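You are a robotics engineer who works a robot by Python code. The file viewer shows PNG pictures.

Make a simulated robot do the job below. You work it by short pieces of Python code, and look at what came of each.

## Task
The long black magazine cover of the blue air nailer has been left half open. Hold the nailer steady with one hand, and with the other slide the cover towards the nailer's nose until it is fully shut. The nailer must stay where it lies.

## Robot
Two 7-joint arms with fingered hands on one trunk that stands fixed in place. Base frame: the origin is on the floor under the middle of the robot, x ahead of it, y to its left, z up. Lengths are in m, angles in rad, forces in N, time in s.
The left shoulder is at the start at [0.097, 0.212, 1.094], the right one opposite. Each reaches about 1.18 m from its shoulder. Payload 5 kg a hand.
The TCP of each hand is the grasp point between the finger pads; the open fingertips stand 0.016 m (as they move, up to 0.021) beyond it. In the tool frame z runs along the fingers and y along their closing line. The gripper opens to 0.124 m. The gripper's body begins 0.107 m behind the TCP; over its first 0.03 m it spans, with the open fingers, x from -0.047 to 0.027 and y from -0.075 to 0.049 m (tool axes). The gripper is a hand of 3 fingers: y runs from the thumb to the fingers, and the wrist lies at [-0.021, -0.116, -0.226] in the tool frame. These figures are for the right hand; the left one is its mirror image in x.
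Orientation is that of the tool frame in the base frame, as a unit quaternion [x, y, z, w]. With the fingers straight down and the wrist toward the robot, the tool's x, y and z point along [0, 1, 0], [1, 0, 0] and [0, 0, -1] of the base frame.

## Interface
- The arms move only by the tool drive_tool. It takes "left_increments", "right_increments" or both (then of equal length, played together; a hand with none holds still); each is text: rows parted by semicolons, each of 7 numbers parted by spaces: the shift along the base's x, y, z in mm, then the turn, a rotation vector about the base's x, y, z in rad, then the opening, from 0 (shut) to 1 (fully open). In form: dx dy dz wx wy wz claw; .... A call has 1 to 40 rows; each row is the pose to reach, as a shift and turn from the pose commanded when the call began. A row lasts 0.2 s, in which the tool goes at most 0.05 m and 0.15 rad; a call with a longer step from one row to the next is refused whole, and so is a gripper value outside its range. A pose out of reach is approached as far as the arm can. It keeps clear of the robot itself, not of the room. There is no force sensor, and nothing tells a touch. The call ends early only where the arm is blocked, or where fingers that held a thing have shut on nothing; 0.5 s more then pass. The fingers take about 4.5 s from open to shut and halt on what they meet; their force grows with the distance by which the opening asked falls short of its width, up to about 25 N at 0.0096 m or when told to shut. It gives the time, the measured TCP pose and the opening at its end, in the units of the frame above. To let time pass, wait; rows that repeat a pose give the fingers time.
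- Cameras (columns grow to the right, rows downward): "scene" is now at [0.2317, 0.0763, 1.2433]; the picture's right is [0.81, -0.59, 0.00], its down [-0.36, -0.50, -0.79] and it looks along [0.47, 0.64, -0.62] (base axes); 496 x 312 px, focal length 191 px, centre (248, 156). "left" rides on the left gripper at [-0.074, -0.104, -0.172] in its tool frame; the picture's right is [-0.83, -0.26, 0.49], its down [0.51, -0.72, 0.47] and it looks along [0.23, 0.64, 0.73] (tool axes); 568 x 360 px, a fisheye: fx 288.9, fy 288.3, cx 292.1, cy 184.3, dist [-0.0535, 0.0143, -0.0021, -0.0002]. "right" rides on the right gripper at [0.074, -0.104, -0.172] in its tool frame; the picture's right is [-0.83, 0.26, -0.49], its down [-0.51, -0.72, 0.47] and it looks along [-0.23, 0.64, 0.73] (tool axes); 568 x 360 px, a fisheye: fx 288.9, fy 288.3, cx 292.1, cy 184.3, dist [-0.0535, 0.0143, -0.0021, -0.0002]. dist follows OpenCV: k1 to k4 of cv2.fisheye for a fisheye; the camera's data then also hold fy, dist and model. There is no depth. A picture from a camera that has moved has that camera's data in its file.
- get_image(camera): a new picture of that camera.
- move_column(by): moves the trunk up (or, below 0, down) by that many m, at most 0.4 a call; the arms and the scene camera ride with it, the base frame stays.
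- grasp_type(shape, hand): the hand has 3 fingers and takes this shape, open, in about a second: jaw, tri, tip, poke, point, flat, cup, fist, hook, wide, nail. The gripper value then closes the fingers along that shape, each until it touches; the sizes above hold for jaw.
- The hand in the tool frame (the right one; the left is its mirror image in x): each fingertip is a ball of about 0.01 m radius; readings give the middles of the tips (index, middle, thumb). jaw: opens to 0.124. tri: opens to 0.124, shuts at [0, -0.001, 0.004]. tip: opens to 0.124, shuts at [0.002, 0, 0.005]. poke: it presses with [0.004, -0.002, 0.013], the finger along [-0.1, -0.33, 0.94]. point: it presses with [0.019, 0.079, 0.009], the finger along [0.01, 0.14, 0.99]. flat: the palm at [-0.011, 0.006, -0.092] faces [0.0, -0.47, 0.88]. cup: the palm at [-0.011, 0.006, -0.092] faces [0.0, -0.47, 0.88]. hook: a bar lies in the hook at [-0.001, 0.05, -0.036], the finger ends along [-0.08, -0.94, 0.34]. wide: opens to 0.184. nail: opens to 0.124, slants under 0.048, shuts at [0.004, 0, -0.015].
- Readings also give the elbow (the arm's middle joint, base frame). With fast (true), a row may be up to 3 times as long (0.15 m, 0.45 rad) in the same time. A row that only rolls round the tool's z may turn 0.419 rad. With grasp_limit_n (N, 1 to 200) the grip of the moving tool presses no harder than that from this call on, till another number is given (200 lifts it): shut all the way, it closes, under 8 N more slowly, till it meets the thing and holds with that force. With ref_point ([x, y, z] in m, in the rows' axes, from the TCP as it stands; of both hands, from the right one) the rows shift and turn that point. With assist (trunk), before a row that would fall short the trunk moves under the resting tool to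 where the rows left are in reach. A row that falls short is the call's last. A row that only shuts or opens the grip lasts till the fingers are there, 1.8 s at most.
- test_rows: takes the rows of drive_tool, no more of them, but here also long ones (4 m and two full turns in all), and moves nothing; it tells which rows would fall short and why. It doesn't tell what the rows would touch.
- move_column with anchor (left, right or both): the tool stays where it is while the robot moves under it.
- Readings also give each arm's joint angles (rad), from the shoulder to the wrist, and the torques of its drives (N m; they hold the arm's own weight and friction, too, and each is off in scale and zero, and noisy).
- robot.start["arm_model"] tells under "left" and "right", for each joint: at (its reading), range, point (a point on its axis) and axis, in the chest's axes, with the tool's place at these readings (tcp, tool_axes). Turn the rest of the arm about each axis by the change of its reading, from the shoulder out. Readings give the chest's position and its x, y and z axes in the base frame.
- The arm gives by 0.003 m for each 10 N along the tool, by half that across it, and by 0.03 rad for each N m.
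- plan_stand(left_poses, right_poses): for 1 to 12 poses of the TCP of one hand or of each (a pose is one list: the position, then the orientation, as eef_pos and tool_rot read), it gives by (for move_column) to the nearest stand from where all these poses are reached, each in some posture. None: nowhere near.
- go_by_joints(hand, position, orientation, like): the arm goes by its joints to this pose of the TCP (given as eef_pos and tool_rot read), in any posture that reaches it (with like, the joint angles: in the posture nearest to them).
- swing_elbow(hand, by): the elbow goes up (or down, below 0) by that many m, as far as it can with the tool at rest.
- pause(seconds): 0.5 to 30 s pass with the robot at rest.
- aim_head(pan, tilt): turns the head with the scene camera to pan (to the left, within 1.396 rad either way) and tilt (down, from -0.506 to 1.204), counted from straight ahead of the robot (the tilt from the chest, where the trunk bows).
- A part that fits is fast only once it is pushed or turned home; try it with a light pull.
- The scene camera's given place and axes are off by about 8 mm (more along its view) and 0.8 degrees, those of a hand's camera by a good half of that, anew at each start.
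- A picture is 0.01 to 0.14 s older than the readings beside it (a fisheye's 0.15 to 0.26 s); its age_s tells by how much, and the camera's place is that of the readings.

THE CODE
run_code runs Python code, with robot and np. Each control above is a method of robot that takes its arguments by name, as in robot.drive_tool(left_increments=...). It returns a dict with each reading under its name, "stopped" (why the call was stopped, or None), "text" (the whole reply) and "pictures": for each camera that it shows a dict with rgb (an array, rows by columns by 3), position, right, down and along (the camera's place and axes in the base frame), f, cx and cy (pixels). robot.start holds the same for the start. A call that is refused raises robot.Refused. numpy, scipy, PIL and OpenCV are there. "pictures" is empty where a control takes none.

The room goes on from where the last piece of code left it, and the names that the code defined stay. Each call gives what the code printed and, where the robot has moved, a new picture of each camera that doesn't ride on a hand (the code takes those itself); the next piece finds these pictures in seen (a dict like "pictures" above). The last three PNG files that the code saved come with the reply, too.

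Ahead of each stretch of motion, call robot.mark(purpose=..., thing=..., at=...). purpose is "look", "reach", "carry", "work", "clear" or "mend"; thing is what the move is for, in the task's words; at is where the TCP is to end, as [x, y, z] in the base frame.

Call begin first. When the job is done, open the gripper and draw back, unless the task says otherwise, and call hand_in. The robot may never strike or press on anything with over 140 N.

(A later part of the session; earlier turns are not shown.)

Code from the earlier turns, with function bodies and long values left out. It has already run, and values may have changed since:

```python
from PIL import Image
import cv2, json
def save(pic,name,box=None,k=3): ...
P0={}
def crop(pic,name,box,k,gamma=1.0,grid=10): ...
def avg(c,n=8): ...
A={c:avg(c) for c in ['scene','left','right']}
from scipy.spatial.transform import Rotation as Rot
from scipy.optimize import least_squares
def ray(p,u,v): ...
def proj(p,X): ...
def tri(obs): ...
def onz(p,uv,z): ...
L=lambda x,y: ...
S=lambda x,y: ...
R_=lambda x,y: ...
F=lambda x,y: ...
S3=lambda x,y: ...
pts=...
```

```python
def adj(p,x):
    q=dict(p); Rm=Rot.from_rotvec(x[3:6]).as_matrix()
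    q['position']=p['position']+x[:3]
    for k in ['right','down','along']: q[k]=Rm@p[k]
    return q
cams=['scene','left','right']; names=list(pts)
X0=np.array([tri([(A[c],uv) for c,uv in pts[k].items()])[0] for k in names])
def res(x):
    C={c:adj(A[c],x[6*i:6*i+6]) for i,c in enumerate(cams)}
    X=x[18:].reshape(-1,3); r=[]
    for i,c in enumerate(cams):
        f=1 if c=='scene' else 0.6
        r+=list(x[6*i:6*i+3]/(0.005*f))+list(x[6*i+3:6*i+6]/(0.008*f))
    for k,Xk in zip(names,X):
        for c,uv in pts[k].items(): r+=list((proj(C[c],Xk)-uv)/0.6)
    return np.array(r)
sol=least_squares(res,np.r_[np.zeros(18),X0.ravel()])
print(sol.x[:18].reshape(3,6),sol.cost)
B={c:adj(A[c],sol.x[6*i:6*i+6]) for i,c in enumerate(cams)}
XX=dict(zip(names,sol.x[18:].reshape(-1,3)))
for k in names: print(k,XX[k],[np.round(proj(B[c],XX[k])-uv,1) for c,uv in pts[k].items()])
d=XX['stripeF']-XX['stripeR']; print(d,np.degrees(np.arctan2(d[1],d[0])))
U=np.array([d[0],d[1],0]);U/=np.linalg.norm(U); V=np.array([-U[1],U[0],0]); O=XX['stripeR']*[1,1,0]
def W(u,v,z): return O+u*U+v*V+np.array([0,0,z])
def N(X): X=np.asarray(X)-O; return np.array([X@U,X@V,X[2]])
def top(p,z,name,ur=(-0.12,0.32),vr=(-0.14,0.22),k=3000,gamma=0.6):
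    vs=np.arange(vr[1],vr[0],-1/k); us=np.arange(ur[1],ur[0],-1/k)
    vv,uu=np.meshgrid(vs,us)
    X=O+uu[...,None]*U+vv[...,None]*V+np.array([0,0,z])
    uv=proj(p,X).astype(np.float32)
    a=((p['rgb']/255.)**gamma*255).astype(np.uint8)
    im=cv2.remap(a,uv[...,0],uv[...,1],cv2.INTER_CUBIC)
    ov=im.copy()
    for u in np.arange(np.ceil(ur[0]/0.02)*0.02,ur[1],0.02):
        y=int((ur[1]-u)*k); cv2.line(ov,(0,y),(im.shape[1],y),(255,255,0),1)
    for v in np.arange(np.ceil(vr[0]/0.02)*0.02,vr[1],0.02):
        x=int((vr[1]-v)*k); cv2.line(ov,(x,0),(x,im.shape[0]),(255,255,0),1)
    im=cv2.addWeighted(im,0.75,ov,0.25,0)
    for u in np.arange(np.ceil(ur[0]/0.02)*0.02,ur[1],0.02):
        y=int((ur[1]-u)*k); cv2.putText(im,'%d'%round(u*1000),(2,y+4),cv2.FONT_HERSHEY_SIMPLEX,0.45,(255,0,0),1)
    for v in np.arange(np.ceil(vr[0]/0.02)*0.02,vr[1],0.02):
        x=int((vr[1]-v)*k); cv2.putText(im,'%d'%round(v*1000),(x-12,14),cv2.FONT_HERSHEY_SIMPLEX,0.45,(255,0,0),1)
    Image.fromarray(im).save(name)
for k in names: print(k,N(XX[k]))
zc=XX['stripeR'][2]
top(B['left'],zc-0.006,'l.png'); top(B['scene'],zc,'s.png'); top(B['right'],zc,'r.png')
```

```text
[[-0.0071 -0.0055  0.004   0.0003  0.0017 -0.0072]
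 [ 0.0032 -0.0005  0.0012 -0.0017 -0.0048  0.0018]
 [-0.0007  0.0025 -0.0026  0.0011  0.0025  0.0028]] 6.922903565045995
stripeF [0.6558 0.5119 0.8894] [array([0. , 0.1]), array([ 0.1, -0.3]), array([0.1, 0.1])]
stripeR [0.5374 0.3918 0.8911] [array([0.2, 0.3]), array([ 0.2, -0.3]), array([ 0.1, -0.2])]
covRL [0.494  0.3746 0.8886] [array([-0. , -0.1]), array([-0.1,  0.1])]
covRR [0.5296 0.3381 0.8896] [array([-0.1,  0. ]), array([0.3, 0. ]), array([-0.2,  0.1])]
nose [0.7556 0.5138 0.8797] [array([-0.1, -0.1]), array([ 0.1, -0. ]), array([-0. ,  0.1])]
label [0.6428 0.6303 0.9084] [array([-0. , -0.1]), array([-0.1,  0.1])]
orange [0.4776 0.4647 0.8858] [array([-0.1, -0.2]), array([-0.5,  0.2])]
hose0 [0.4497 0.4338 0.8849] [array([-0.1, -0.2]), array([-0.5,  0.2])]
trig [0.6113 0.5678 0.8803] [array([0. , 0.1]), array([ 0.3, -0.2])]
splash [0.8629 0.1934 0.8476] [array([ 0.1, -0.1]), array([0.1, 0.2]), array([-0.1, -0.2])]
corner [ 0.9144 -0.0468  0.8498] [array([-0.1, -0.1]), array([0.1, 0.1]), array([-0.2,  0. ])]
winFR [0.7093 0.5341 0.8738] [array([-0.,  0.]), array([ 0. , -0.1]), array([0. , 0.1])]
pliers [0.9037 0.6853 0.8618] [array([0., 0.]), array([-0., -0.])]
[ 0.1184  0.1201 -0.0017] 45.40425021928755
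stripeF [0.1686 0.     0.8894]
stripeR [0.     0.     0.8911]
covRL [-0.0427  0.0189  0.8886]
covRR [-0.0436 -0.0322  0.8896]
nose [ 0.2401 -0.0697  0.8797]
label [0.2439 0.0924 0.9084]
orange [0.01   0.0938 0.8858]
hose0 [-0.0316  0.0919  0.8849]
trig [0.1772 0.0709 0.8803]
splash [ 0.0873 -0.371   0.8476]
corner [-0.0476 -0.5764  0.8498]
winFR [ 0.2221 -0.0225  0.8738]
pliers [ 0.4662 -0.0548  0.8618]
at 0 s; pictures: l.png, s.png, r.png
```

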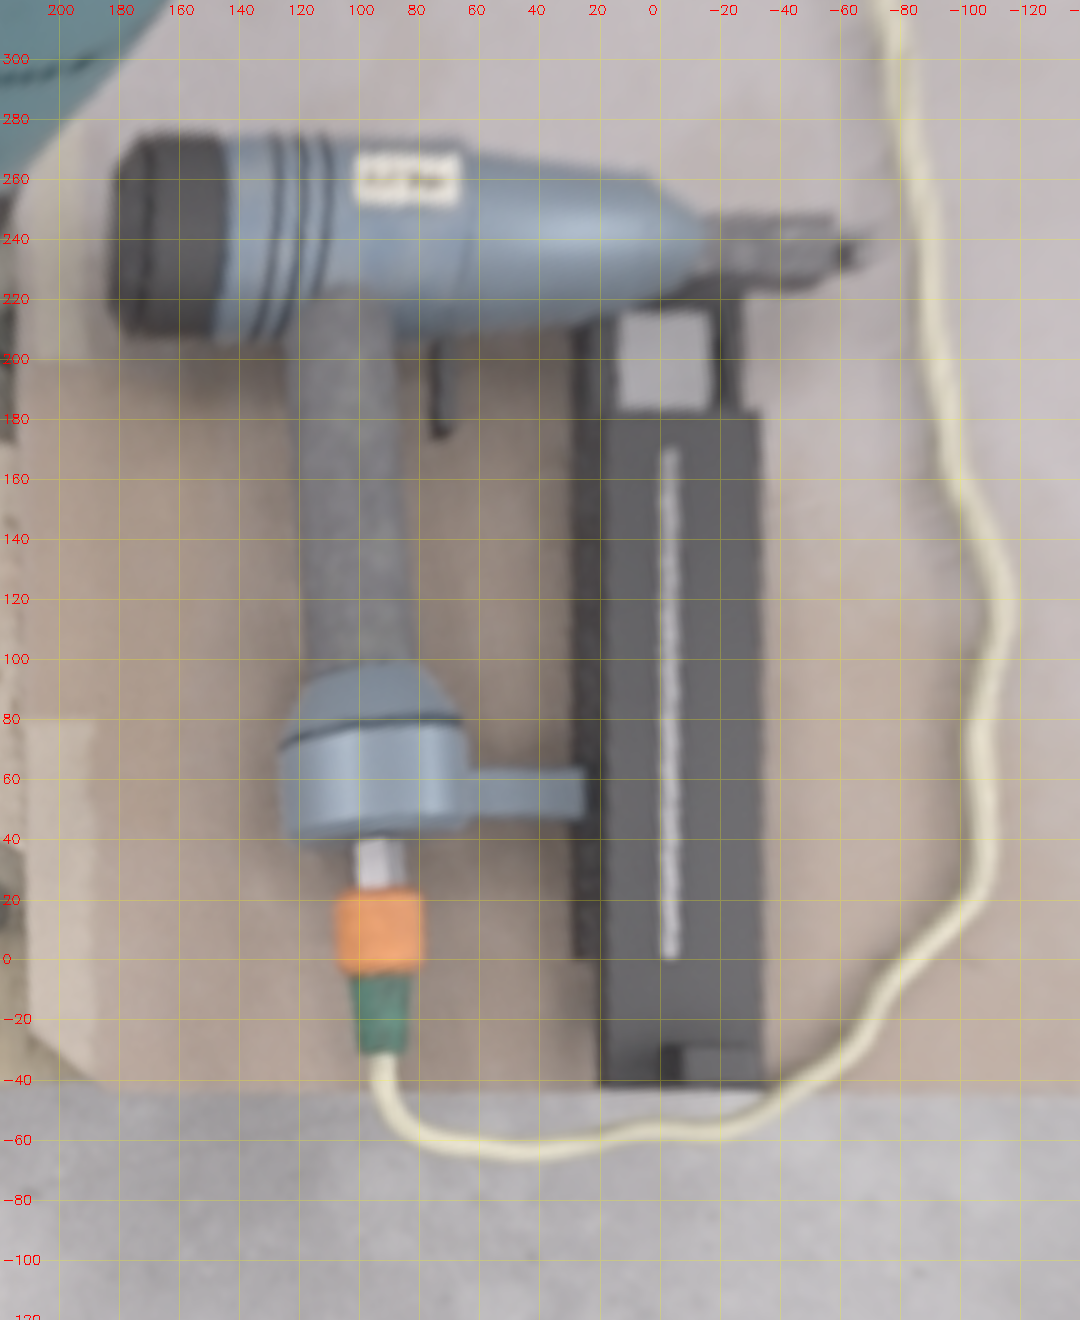

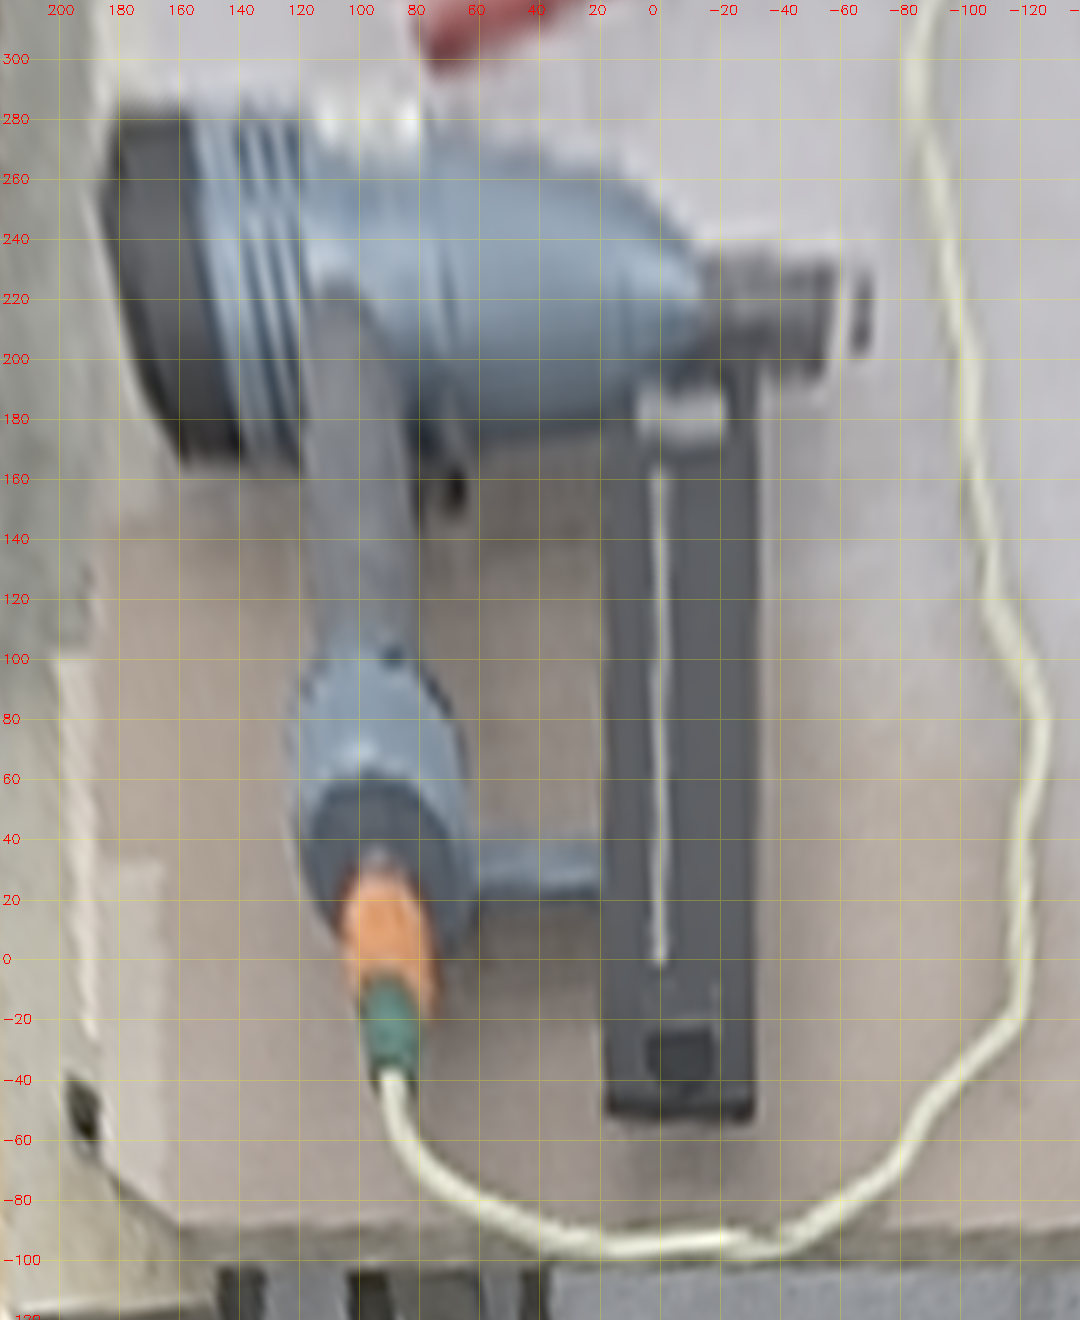

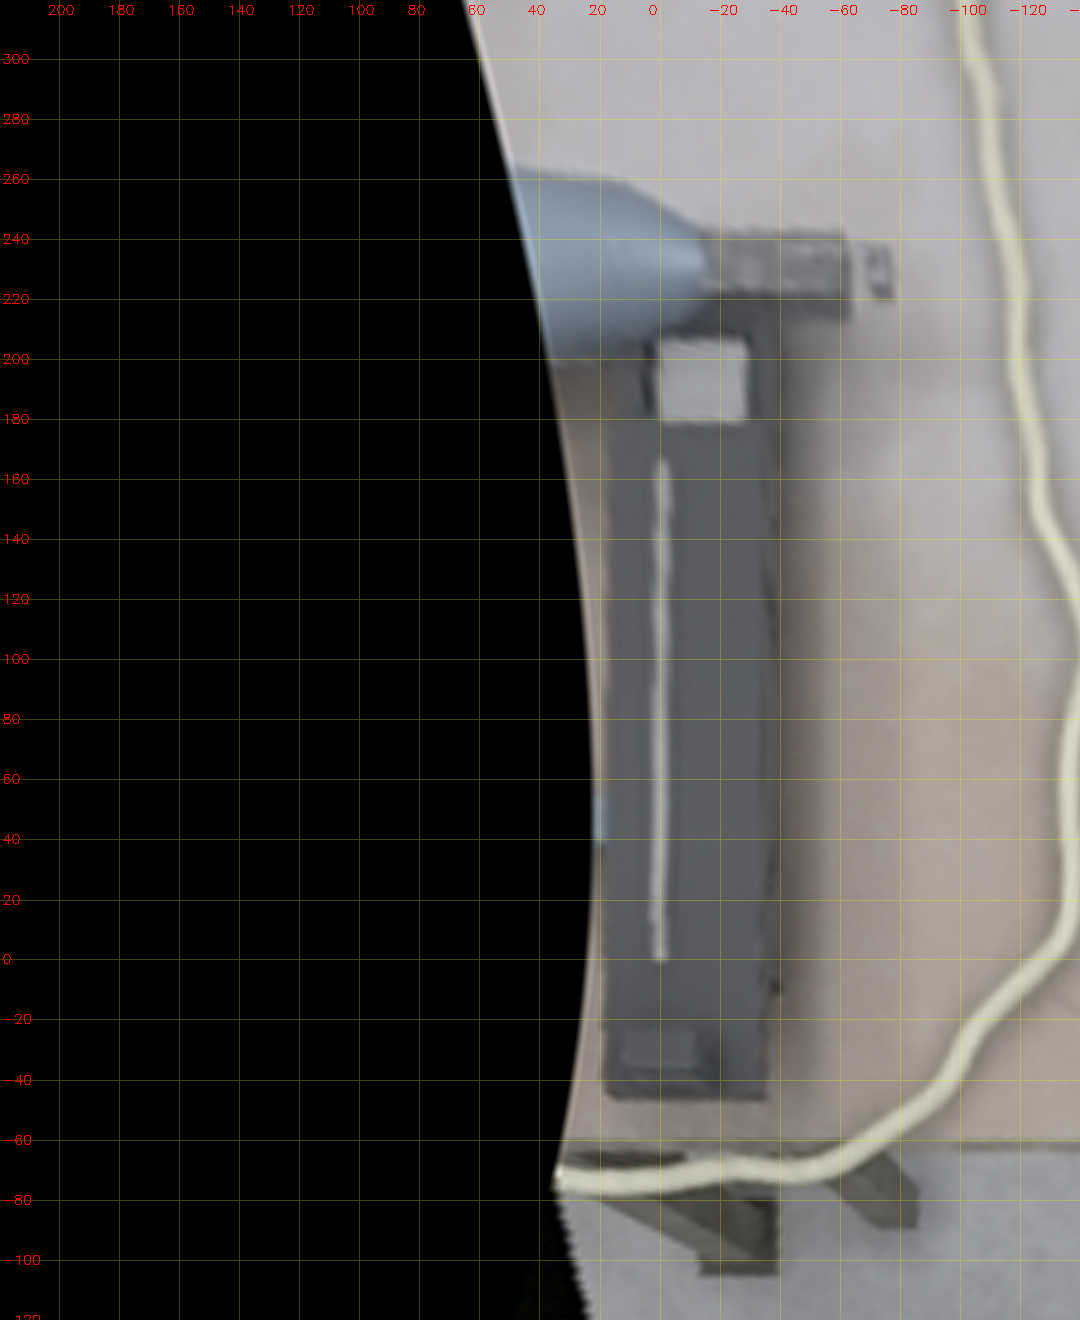

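```python
Z=np.array([0,0,1.])
def toolR(pitch,yaw=0):
    Rz=Rot.from_rotvec([0,0,yaw]).as_matrix(); u=Rz@U; v=Rz@V
    return Rot.from_matrix(np.c_[v,np.cos(pitch)*u+np.sin(pitch)*Z,np.sin(pitch)*u-np.cos(pitch)*Z])
AM=robot.start['arm_model']
def fk(h,q,st):
    m=AM[h]; Rm=np.eye(3); t=np.zeros(3); P=[]
    for i in range(7):
        p=np.array(m['point'][i]); a=np.array(m['axis'][i]); a=a/np.linalg.norm(a)
        P.append(Rm@p+t)
        Ri=Rot.from_rotvec(a*(q[i]-m['at'][i])).as_matrix()
        t=Rm@(p-Ri@p)+t; Rm=Rm@Ri
    C=np.array(st['chest axes']).T; c=np.array(st['chest position'])
    return np.array([C@p+c for p in P]), C@(Rm@np.array(m['tcp'])+t)+c, C@Rm@np.array(m['tool_axes']).T
st=robot.start
for h in ['left','right']:
    P,t,Rm=fk(h,st[h+'_joint angles'],st); print(h,P,t,Rm)
def ik(h,q0,pos,Rt,st,n=20):
    q=np.array(q0,float); _,p0,R0=fk(h,q,st); R0=Rot.from_matrix(R0); w=(Rt*R0.inv()).as_rotvec()
    rg=np.array(AM[h]['range'])
    for s in np.linspace(0,1,n+1)[1:]:
        p=p0+(pos-p0)*s; Rs=Rot.from_rotvec(w*s)*R0; qp=q.copy()
        def f(q):
            _,t,Rm=fk(h,q,st); return np.r_[(t-p)*100,(Rot.from_matrix(Rm)*Rs.inv()).as_rotvec()*30,(q-qp)*0.3]
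        q=least_squares(f,q,bounds=(rg[:,0],rg[:,1])).x
    return q
LG=W(0.240,0.042,0.886); RL=toolR(0)
q=ik('left',st['left_joint angles'],LG,RL,st); P,t,_=fk('left',q,st); print(q,P,[N(p) for p in P])
RR=toolR(np.radians(25)); RP=W(-0.067,-0.007,0.898)-RR.apply([0,-0.029,0.008])
q=ik('right',st['right_joint angles'],RP,RR,st); P,t,_=fk('right',q,st); print(q,P,[N(p) for p in P])
def row(h,st,pos,Rt,g):
    d=(pos-np.array(st[h+'_eef_pos']))*1000; w=(Rt*Rot.from_quat(st[h+'_tool_rot']).inv()).as_rotvec()
    return ' '.join('%.4f'%x for x in np.r_[d,w,g])
print(robot.test_rows(left_increments=row('left',st,LG+0.08*Z,RL,.7)+';'+row('left',st,LG,RL,.7),right_increments=row('right',st,RP+0.08*Z,RR,.3)+';'+row('right',st,RP,RR,.3))['text'])
# tab and hose
for k,o in {'tabTopRL':dict(left=L(1340,388),scene=S(717,827),right=R_(50,990)),'tabTopRR':dict(left=L(1352,300),scene=S(828,828),right=R_(110,982)),'tabTopFR':dict(left=L(1308,297),right=R_(105,935))}.items():
    X,e=tri([(B[c],uv) for c,uv in o.items()]); print(k,N(X),e)
for uv in [(555,545),(520,525),(490,400),(350,510),(470,185),(0,370),(290,360)]:
    print(uv,[N(onz(B['scene'],S3(*uv),z)) for z in (0.78,0.85,0.92)])
```

```text
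left [[0.0979 0.1279 1.0944]
 [0.0978 0.2117 1.0944]
 [0.0897 0.348  1.05  ]
 [0.0928 0.6758 0.9728]
 [0.1829 0.684  1.0872]
 [0.3565 0.6273 1.3255]
 [0.3896 0.6274 1.2816]] [0.4723 0.6059 1.1   ] [[-0.0004  0.9999 -0.0003]
 [ 1.      0.0004 -0.0007]
 [-0.0007 -0.0003 -0.9999]]
right [[ 0.098  -0.128   1.0944]
 [ 0.098  -0.2117  1.0944]
 [ 0.2246 -0.2708  1.1274]
 [ 0.5299 -0.378   1.2207]
 [ 0.5515 -0.2477  1.2822]
 [ 0.5273  0.034   1.3835]
 [ 0.5604  0.034   1.3395]] [0.6432 0.0553 1.158 ] [[ 0.0004  1.      0.0005]
 [ 1.     -0.0004  0.0004]
 [ 0.0003  0.0005 -1.    ]]
[ 0.1048  1.7153  0.4666  1.9554  1.0323 -1.2931  1.3638] [[0.0979 0.1279 1.0944]
 [0.0978 0.2117 1.0944]
 [0.1081 0.3537 1.1124]
 [0.1676 0.6828 1.1522]
 [0.3102 0.654  1.1415]
 [0.5794 0.5246 1.1114]
 [0.6027 0.5482 1.0676]] [array([-0.4965,  0.1277,  1.0944]), array([-0.4368,  0.1865,  1.0944]), array([-0.3285,  0.279 ,  1.1124]), array([-0.0523,  0.4676,  1.1522]), array([0.0272, 0.3458, 1.1415]), array([0.1241, 0.0633, 1.1114]), array([0.1573, 0.0633, 1.0676])]
[ 2.151   0.0545 -1.5912  2.1518 -2.6864  1.3396 -1.7024] [[ 0.098  -0.128   1.0944]
 [ 0.098  -0.2117  1.0944]
 [ 0.2412 -0.2195  1.0881]
 [ 0.5772 -0.2018  1.0724]
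 [ 0.537  -0.0616  1.0714]
 [ 0.386   0.1979  1.073 ]
 [ 0.4201  0.2325  1.0471]] [array([-0.6786, -0.0521,  1.0944]), array([-0.7382, -0.1108,  1.0944]), array([-0.6432, -0.2183,  1.0881]), array([-0.3947, -0.4451,  1.0724]), array([-0.3231, -0.3181,  1.0714]), array([-0.2443, -0.0283,  1.073 ]), array([-0.1957, -0.0283,  1.0471])]
every row is in reach
left fingertips at the last pose, as now bent (base frame): [[0.732, 0.638, 0.882], [0.714, 0.655, 0.881], [0.625, 0.542, 0.884]]
right fingertips at the last pose, as now bent (base frame): [[0.552, 0.408, 0.943], [0.571, 0.392, 0.943], [0.467, 0.309, 0.885]]
tabTopRL [-0.04    0.004   0.9047] [array([0.1, 0.7]), array([ 0.2, -0.3]), array([0.2, 0.3])]
tabTopRR [-0.0416 -0.0178  0.9083] [array([0.4, 1. ]), array([ 0.3, -0.3]), array([ 0.1, -0.1])]
tabTopFR [-0.0295 -0.0178  0.9086] [array([0.3, 0.2]), array([ 0. , -0.3])]
(555, 545) [array([-0.0233,  0.2751,  0.78  ]), array([-0.0869,  0.2335,  0.85  ]), array([-0.1505,  0.1919,  0.92  ])]
(520, 525) [array([0.0024, 0.3291, 0.78  ]), array([-0.065 ,  0.2794,  0.85  ]), array([-0.1325,  0.2297,  0.92  ])]
(490, 400) [array([0.265, 0.502, 0.78 ]), array([0.1582, 0.4264, 0.85  ]), array([0.0514, 0.3508, 0.92  ])]
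(350, 510) [array([-0.0006,  0.546 ,  0.78  ]), array([-0.0676,  0.4638,  0.85  ]), array([-0.1347,  0.3816,  0.92  ])]
(470, 185) [array([1.6772, 1.307 , 0.78  ]), array([1.3588, 1.1108, 0.85  ]), array([1.0404, 0.9146, 0.92  ])]
(0, 370) [array([0.2451, 1.3819, 0.78  ]), array([0.1413, 1.1745, 0.85  ]), array([0.0374, 0.9671, 0.92  ])]
(290, 360) [array([0.3452, 0.9168, 0.78  ]), array([0.2263, 0.779 , 0.85  ]), array([0.1075, 0.6413, 0.92  ])]
at 0 s; pictures: scene
```

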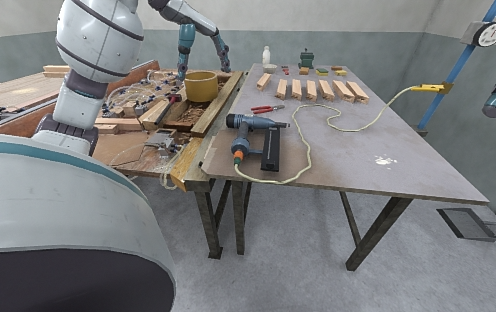

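```python
cmd={h:[np.array(st[h+'_eef_pos']),Rot.from_quat(st[h+'_tool_rot']),1.0] for h in ['left','right']}
def path(h,pos,Rt=None,g=None,n=8,via=None,ease=True):
    p0,R0,g0=cmd[h]; Rt=R0 if Rt is None else Rt; g=g0 if g is None else g
    w=(Rt*R0.inv()).as_rotvec(); rows=[]
    for i in range(1,n+1):
        t=i/n; s=(0.5*t+0.5*(3*t*t-2*t**3)) if ease else t
        p=p0+(pos-p0)*s if via is None else (1-s)**2*p0+2*s*(1-s)*via+s*s*pos
        rows.append(np.r_[(p-p0)*1000,w*s,g0+(g-g0)*t])
    return '; '.join(' '.join('%.4f'%x for x in r) for r in rows),[np.array(pos),Rt,g]
def go(h,pos,Rt=None,g=None,n=8,via=None,ease=True,**kw):
    global st
    rows,new=path(h,pos,Rt,g,n,via,ease)
    st=robot.drive_tool(**{h+'_increments':rows},**kw); cmd[h]=new
    print(st['text']); show(); return st
def tips(h):
    return np.array(st[h+'_eef_pos'])+Rot.from_quat(st[h+'_tool_rot']).apply(np.array(st[h+'_fingertips']))
def show():
    for h in ['left','right']: print(h,'tcp',N(st[h+'_eef_pos']),'tips',[N(t) for t in tips(h)])
# carry the camera corrections along with each camera
def corr(c,p):
    M0=np.c_[A[c]['right'],A[c]['down'],A[c]['along']]; M=np.c_[p['right'],p['down'],p['along']]
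    x=sol.x[6*cams.index(c):6*cams.index(c)+6]
    return adj(p,np.r_[M@M0.T@x[:3],M@M0.T@x[3:]])
LH=LG+0.075*Z
robot.mark(purpose='reach',thing='blue air nailer',at=LG.tolist())
go('left',LH,RL,0.7,n=9,via=LH+np.array([-0.03,0,0.11]))
C1={c:corr(c,avg(c)) for c in cams}
crop(C1['left'],'l.png',(0,0,568,360),2.6,0.7,50)
crop(C1['scene'],'s.png',(190,50,340,200),8,0.7)
top(C1['left'],0.879,'t.png')
```

```text
time_s: 2.3
left_eef_pos: [0.6755, 0.5954, 0.9606]
left_tool_rot: [0.38, 0.925, 0.001, -0.001]
left_width: 0.0839
left_shape: jaw
left_fingertips: [[-0.0081, 0.0524, 0.0047], [0.0147, 0.0529, 0.0045], [-0.0003, -0.0492, 0.0041]]
left_joint angles: [0.161, 1.721, 0.565, 1.93, 1.115, -1.405, 1.267]
left_joint torques: [24.34, 32.54, 17.14, -3.71, -1.48, 0.62, 1.17]
left_elbow: [0.165, 0.6824, 1.1599]
right_eef_pos: [0.6424, 0.0557, 1.1578]
right_tool_rot: [0.707, 0.708, 0.001, 0.001]
right_width: 0.1236
right_shape: jaw
right_fingertips: [[0.0095, 0.0707, 0.0036], [-0.0153, 0.0724, 0.0044], [-0.0001, -0.0721, 0.0019]]
right_joint angles: [2.45, 0.422, -1.187, 1.96, -1.833, 1.894, -1.717]
right_joint torques: [40.09, 2.03, 15.63, -6.33, -1.38, -0.13, 0.59]
right_elbow: [0.5305, -0.3792, 1.2208]
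left joints allow a turn about the tool's z of: [3.84, -2.443]
trunk travel left (down, up): [-0.283, 0.281]
chest position: [0.0817, -0.0001, 1.1061]
chest axes: [[0.8112, 0.0, -0.5847], [0.0001, 1.0, 0.0001], [0.5847, -0.0001, 0.8112]]
head pan, tilt: [0.937, 0.663]
left tcp [0.242  0.0446 0.9606] tips [array([0.2944, 0.0364, 0.9559]), array([0.2949, 0.0592, 0.9562]), array([0.1928, 0.0444, 0.9564])]
right tcp [-0.1656 -0.3108  1.1578] tips [array([-0.1091, -0.3544,  1.1544]), array([-0.1255, -0.373 ,  1.1536]), array([-0.2163, -0.2596,  1.1557])]
at 2 s; pictures: scene, l.png, s.png, t.png
```

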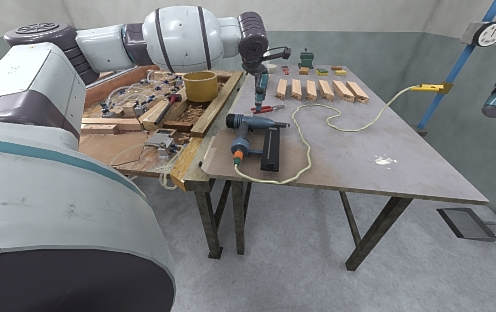

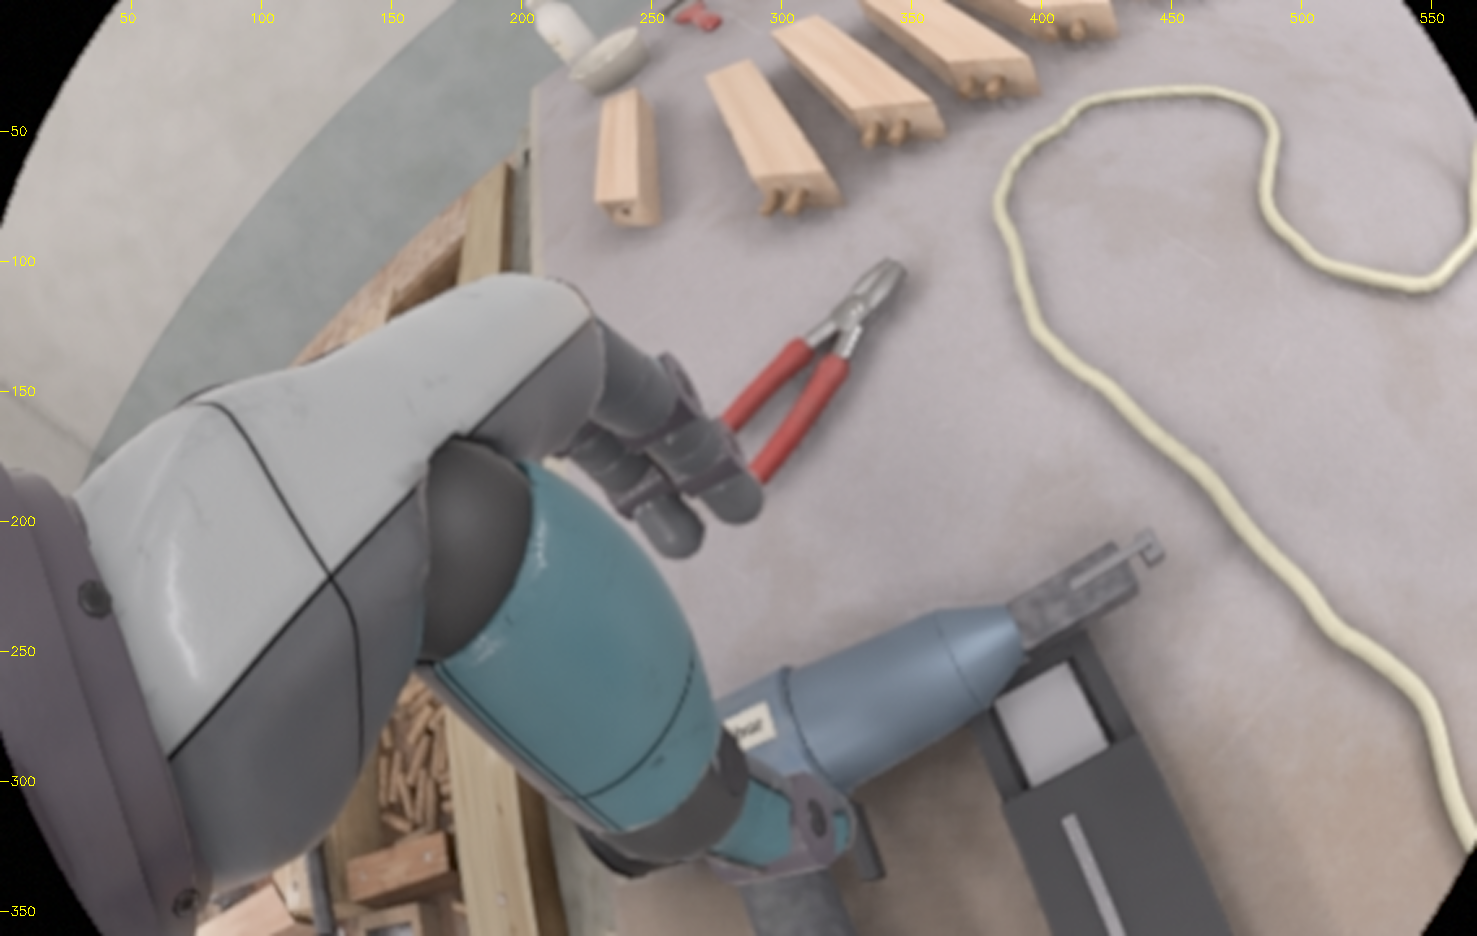

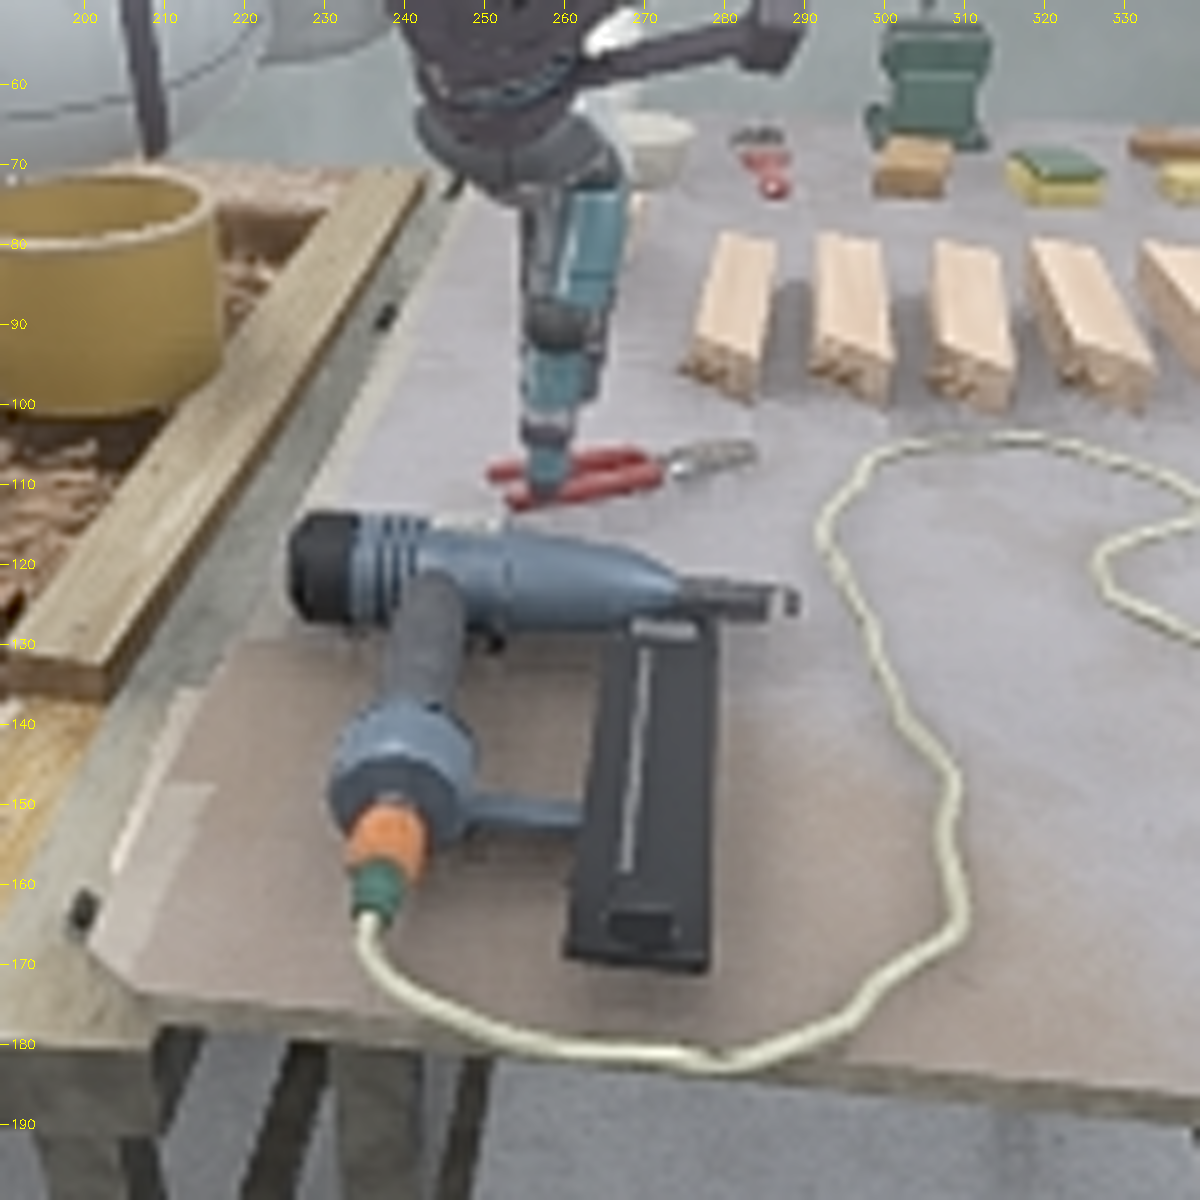

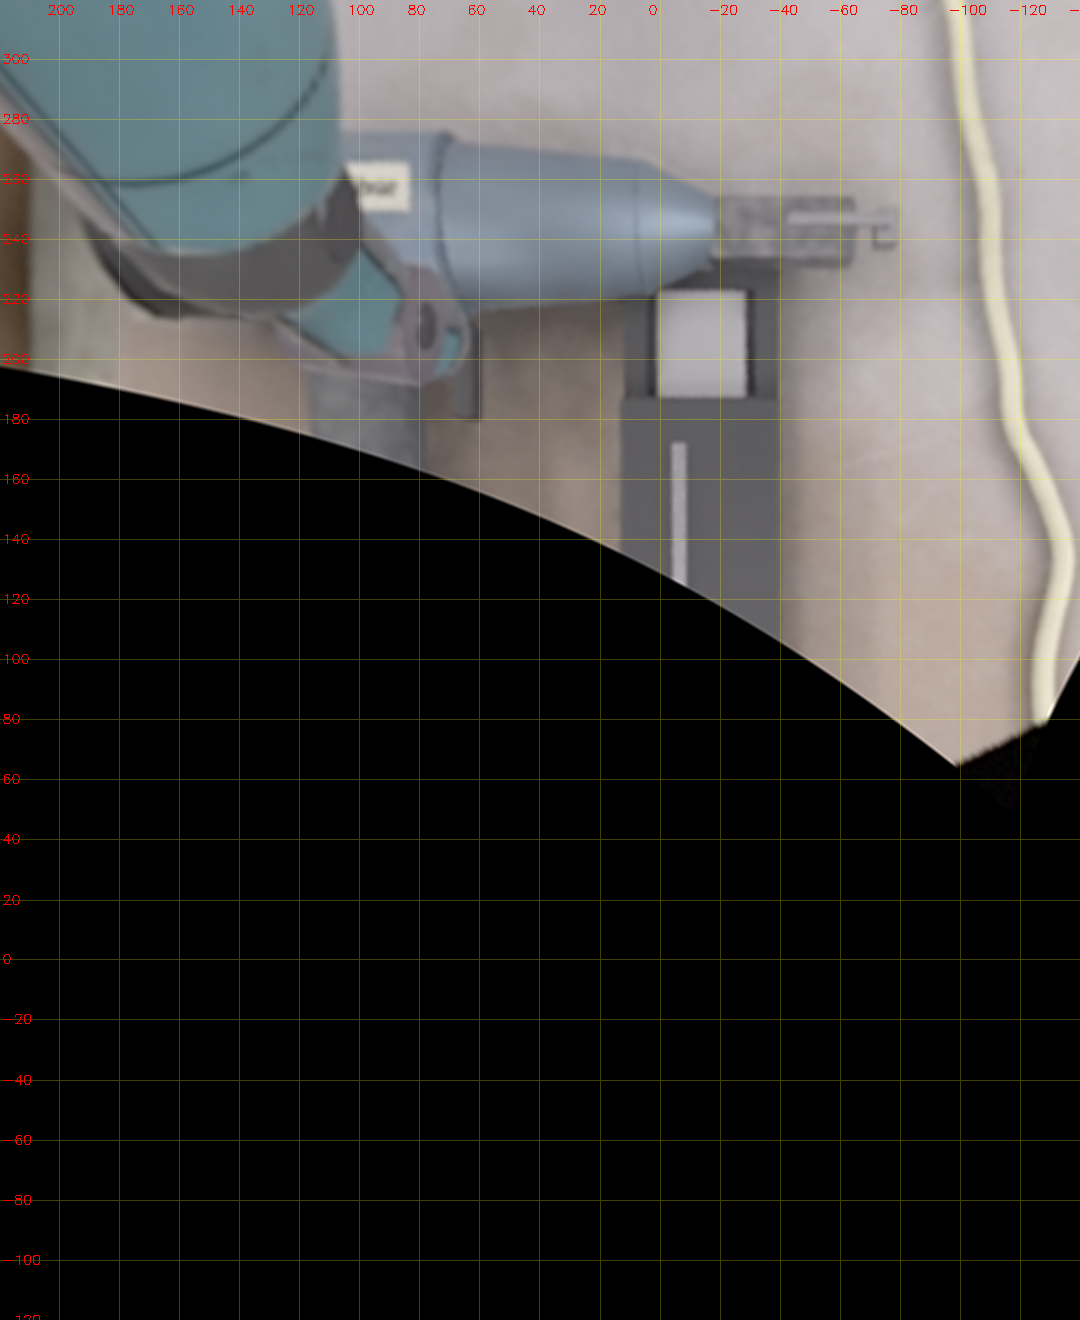

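```python
st0=robot.start; st1=st
RAW={'scene':A['scene'],'left':A['left'],'right':A['right'],'left1':avg('left')}
G=lambda x,y:np.array([x/2.6-.5,y/2.6-.5])
pts['stripeF']['left1']=G(1068,816); pts['nose']['left1']=G(1150,548); pts['trig']['left1']=G(875,878); pts['winFR']['left1']=G(1066,663); pts['pliers']['left1']=G(897,262)
pts['covFR']=dict(left=L(582,204),left1=G(1142,734)); pts['covFL']=dict(left=L(528,350),left1=G(1003,802))
pts['tabTopRL']=dict(left=L(1340,388),scene=S(717,827),right=R_(50,990)); pts['tabTopRR']=dict(left=L(1352,300),scene=S(828,828),right=R_(110,982))
names=list(pts)
poses={'left':(st0,'left'),'right':(st0,'right'),'left1':(st1,'left')}
tipobs=[('left','left',0,F(694,440),1.5),('left','left',1,F(640,473),1.5),('left1','left1',0,G(735,495),1.5),('left1','left1',1,G(676,530),1.5),
('right','right',0,F(768,420),1.5),('right','right',1,F(822,456),1.5),
('scene','left',2,S3(544,229),.8),('scene','left',0,S3(678,207),.8),('scene','left1',2,np.array([190+547/8-.5,50+474/8-.5]),.6)]
def bundle():
    pk=list(poses); names=list(pts); n0=18+6*len(pk)
    def camsof(x):
        C={}
        for k,p in RAW.items():
            c=k.rstrip('0123456789'); i=cams.index(c); M=np.c_[p['right'],p['down'],p['along']]
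            e=np.r_[M@x[6*i:6*i+3],M@x[6*i+3:6*i+6]]
            if k in poses: j=18+6*pk.index(k); e=e+x[j:j+6]
            C[k]=adj(p,e)
        return C
    def tipres(x,C):
        r=[]
        for c,k,i,uv,sg in tipobs:
            s,h=poses[k]; j=18+6*pk.index(k)
            T=np.array(s[h+'_eef_pos'])+x[j:j+3]+Rot.from_quat(s[h+'_tool_rot']).apply(s[h+'_fingertips'][i])
            r+=list((proj(C[c],T)-uv)/sg)
        return r
    def res(x):
        C=camsof(x); r=[]
        for i,c in enumerate(cams):
            f=1 if c=='scene' else 0.6
            r+=list(x[6*i:6*i+3]/(np.array([.004,.004,.007])*f))+list(x[6*i+3:6*i+6]/(0.008*f))
        for j in range(len(pk)): r+=list(x[18+6*j:21+6*j]/0.001)+list(x[21+6*j:24+6*j]/0.002)
        for k,Xk in zip(names,x[n0:].reshape(-1,3)):
            for c,uv in pts[k].items(): r+=list((proj(C[c],Xk)-uv)/0.6)
        return np.array(r+tipres(x,C))
    X0=np.array([tri([(RAW[c],uv) for c,uv in pts[k].items()])[0] for k in names])
    so=least_squares(res,np.r_[np.zeros(n0),X0.ravel()],loss='soft_l1')
    C=camsof(so.x); print(so.x[:n0].reshape(-1,6),so.cost); print(np.round(tipres(so.x,C),1))
    XX=dict(zip(names,so.x[n0:].reshape(-1,3)))
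    for k in names: print(k,N(XX[k]),[np.round(proj(C[c],XX[k])-uv,1).tolist() for c,uv in pts[k].items()])
    return so,C,XX
so,C,XX=bundle()
for k,(s,h) in poses.items():
    print(k,Rot.from_quat(s[h+'_tool_rot']).inv().apply(RAW[k]['position']-s[h+'_eef_pos']))
top(C['left1'],0.879,'t.png',ur=(0.12,0.32),vr=(-0.1,0.16),k=5000)
```

```text
[[ 0.0013  0.0042 -0.0138 -0.0069  0.0053  0.0088]
 [ 0.0016 -0.001   0.0048  0.0052  0.0006 -0.0014]
 [-0.0003  0.0025  0.0046 -0.0016  0.0017 -0.0004]
 [ 0.0006 -0.      0.0005 -0.0004 -0.0038 -0.0001]
 [ 0.0001 -0.0001 -0.0002 -0.0003  0.0001 -0.0002]
 [-0.0006  0.0003 -0.0002 -0.001   0.001  -0.0001]] 15.251347864875946
[ 0.1 -0.7 -0.3 -0.2  0.5  0.8  0.8  0.4 -0.3  0.5  0.3 -0.1 -0.5 -0.1
  2.2  0.7  0.3 -0.8]
stripeF [ 0.1716 -0.0065  0.8801] [[0.1, -0.2], [0.3, -0.1], [0.6, 0.1], [-0.3, 0.1]]
stripeR [ 0.0005 -0.0047  0.883 ] [[0.1, 0.1], [0.1, -0.1], [0.1, -0.1]]
covRL [-0.0427  0.0149  0.8809] [[-0.1, -0.2], [-0.3, 0.2]]
covRR [-0.0438 -0.0371  0.8816] [[-0.2, -0.1], [0.1, 0.2], [-0.2, 0.1]]
nose [ 0.2439 -0.0761  0.8709] [[-0.4, 0.2], [0.0, -0.1], [-0.1, 0.0], [0.2, 0.0]]
label [0.2473 0.0881 0.9004] [[-0.0, -0.1], [-0.1, 0.1]]
orange [0.0107 0.0907 0.8785] [[-0.1, -0.2], [-0.6, 0.2]]
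hose0 [-0.0313  0.089   0.8776] [[-0.1, -0.2], [-0.6, 0.2]]
trig [0.1813 0.0655 0.8698] [[-0.1, 0.0], [0.6, 0.2], [-0.1, 0.1]]
splash [ 0.0875 -0.3813  0.8394] [[0.1, -0.0], [0.0, 0.1], [-0.0, -0.1]]
corner [-0.05   -0.5895  0.8419] [[-0.1, -0.1], [-0.0, 0.0], [0.0, 0.1]]
winFR [ 0.2246 -0.0282  0.8657] [[0.1, 0.1], [-0.0, -0.2], [-0.2, 0.2], [0.1, -0.1]]
pliers [ 0.4787 -0.0613  0.8488] [[-0.1, 0.0], [0.0, -0.2], [0.1, 0.1]]
covFR [ 0.185 -0.04   0.876] [[0.5, -0.1], [-0.2, -0.1]]
covFL [0.1868 0.0114 0.877 ] [[-0.3, 0.0], [0.1, 0.1]]
tabTopRL [-0.0399 -0.0007  0.8975] [[-0.0, 0.1], [0.2, -0.2], [0.0, 0.1]]
tabTopRR [-0.0417 -0.0229  0.9012] [[0.3, 0.3], [0.2, -0.2], [0.1, -0.3]]
left [-0.0718 -0.1052 -0.1721]
right [ 0.0731 -0.1034 -0.1718]
left1 [-0.0713 -0.1027 -0.1726]
at 2 s; pictures: t.png
```

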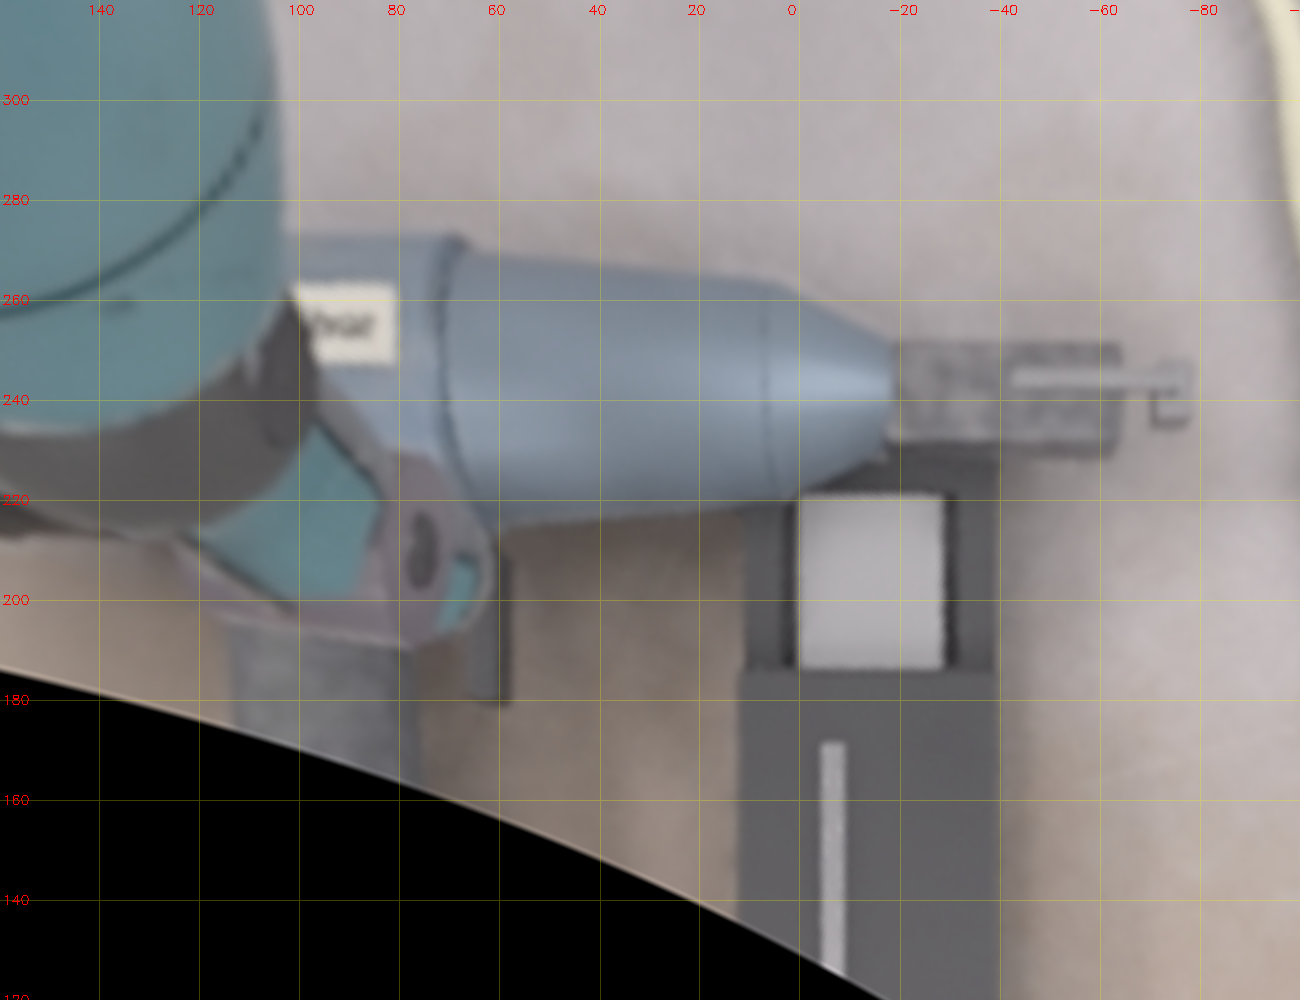

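```python
off=np.array(st['left_eef_pos'])-cmd['left'][0]
LG=W(0.2445,0.036,0.874)
robot.mark(purpose='reach',thing='blue air nailer',at=LG.tolist())
go('left',LG-off,RL,0.7,n=5,via=LG-off+0.055*Z)
st2=st; RAW['left2']=avg('left'); poses['left2']=(st2,'left'); S2=avg('scene')
def corr(c,p):
    i=cams.index(c); M=np.c_[p['right'],p['down'],p['along']]; x=so.x
    return adj(p,np.r_[M@x[6*i:6*i+3],M@x[6*i+3:6*i+6]])
crop(RAW['left2'],'l.png',(200,80,520,360),4,0.7,20)
crop(S2,'s.png',(215,85,305,190),12,0.7)
top(corr('left',RAW['left2']),0.872,'t.png',ur=(0.12,0.32),vr=(-0.1,0.16),k=5000)
```

```text
time_s: 3.9
left_eef_pos: [0.6813, 0.59, 0.874]
left_tool_rot: [0.38, 0.925, 0.002, -0.001]
left_width: 0.0869
left_shape: jaw
left_fingertips: [[-0.0081, 0.0524, 0.0047], [0.0147, 0.0529, 0.0045], [-0.0002, -0.0535, 0.0041]]
left_joint angles: [0.019, 1.731, 0.522, 1.943, 1.021, -1.272, 1.382]
left_joint torques: [26.1, 29.47, 17.46, -3.2, -1.53, 0.53, 1.21]
left_elbow: [0.1782, 0.6793, 1.1548]
right_eef_pos: [0.6422, 0.0556, 1.158]
right_tool_rot: [0.707, 0.708, 0.001, 0.001]
right_width: 0.1236
right_shape: jaw
right_fingertips: [[0.0095, 0.0707, 0.0036], [-0.0153, 0.0724, 0.0044], [-0.0001, -0.0721, 0.0019]]
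right_joint angles: [2.45, 0.422, -1.187, 1.96, -1.833, 1.894, -1.719]
right_joint torques: [40.52, 1.9, 15.84, -6.55, -1.43, 0.0, 0.54]
right_elbow: [0.5305, -0.3792, 1.2208]
left joints allow a turn about the tool's z of: [3.84, -2.269]
trunk travel left (down, up): [-0.283, 0.281]
chest position: [0.0816, -0.0001, 1.106]
chest axes: [[0.8112, 0.0001, -0.5847], [0.0, 1.0, 0.0001], [0.5847, -0.0001, 0.8112]]
head pan, tilt: [0.937, 0.663]
left tcp [0.2422 0.0367 0.874 ] tips [array([0.2946, 0.0285, 0.8694]), array([0.2951, 0.0513, 0.8697]), array([0.1887, 0.0366, 0.8697])]
right tcp [-0.1658 -0.3107  1.158 ] tips [array([-0.1093, -0.3543,  1.1546]), array([-0.1257, -0.3729,  1.1538]), array([-0.2165, -0.2595,  1.1559])]
at 4 s; pictures: scene, l.png, s.png, t.png
```

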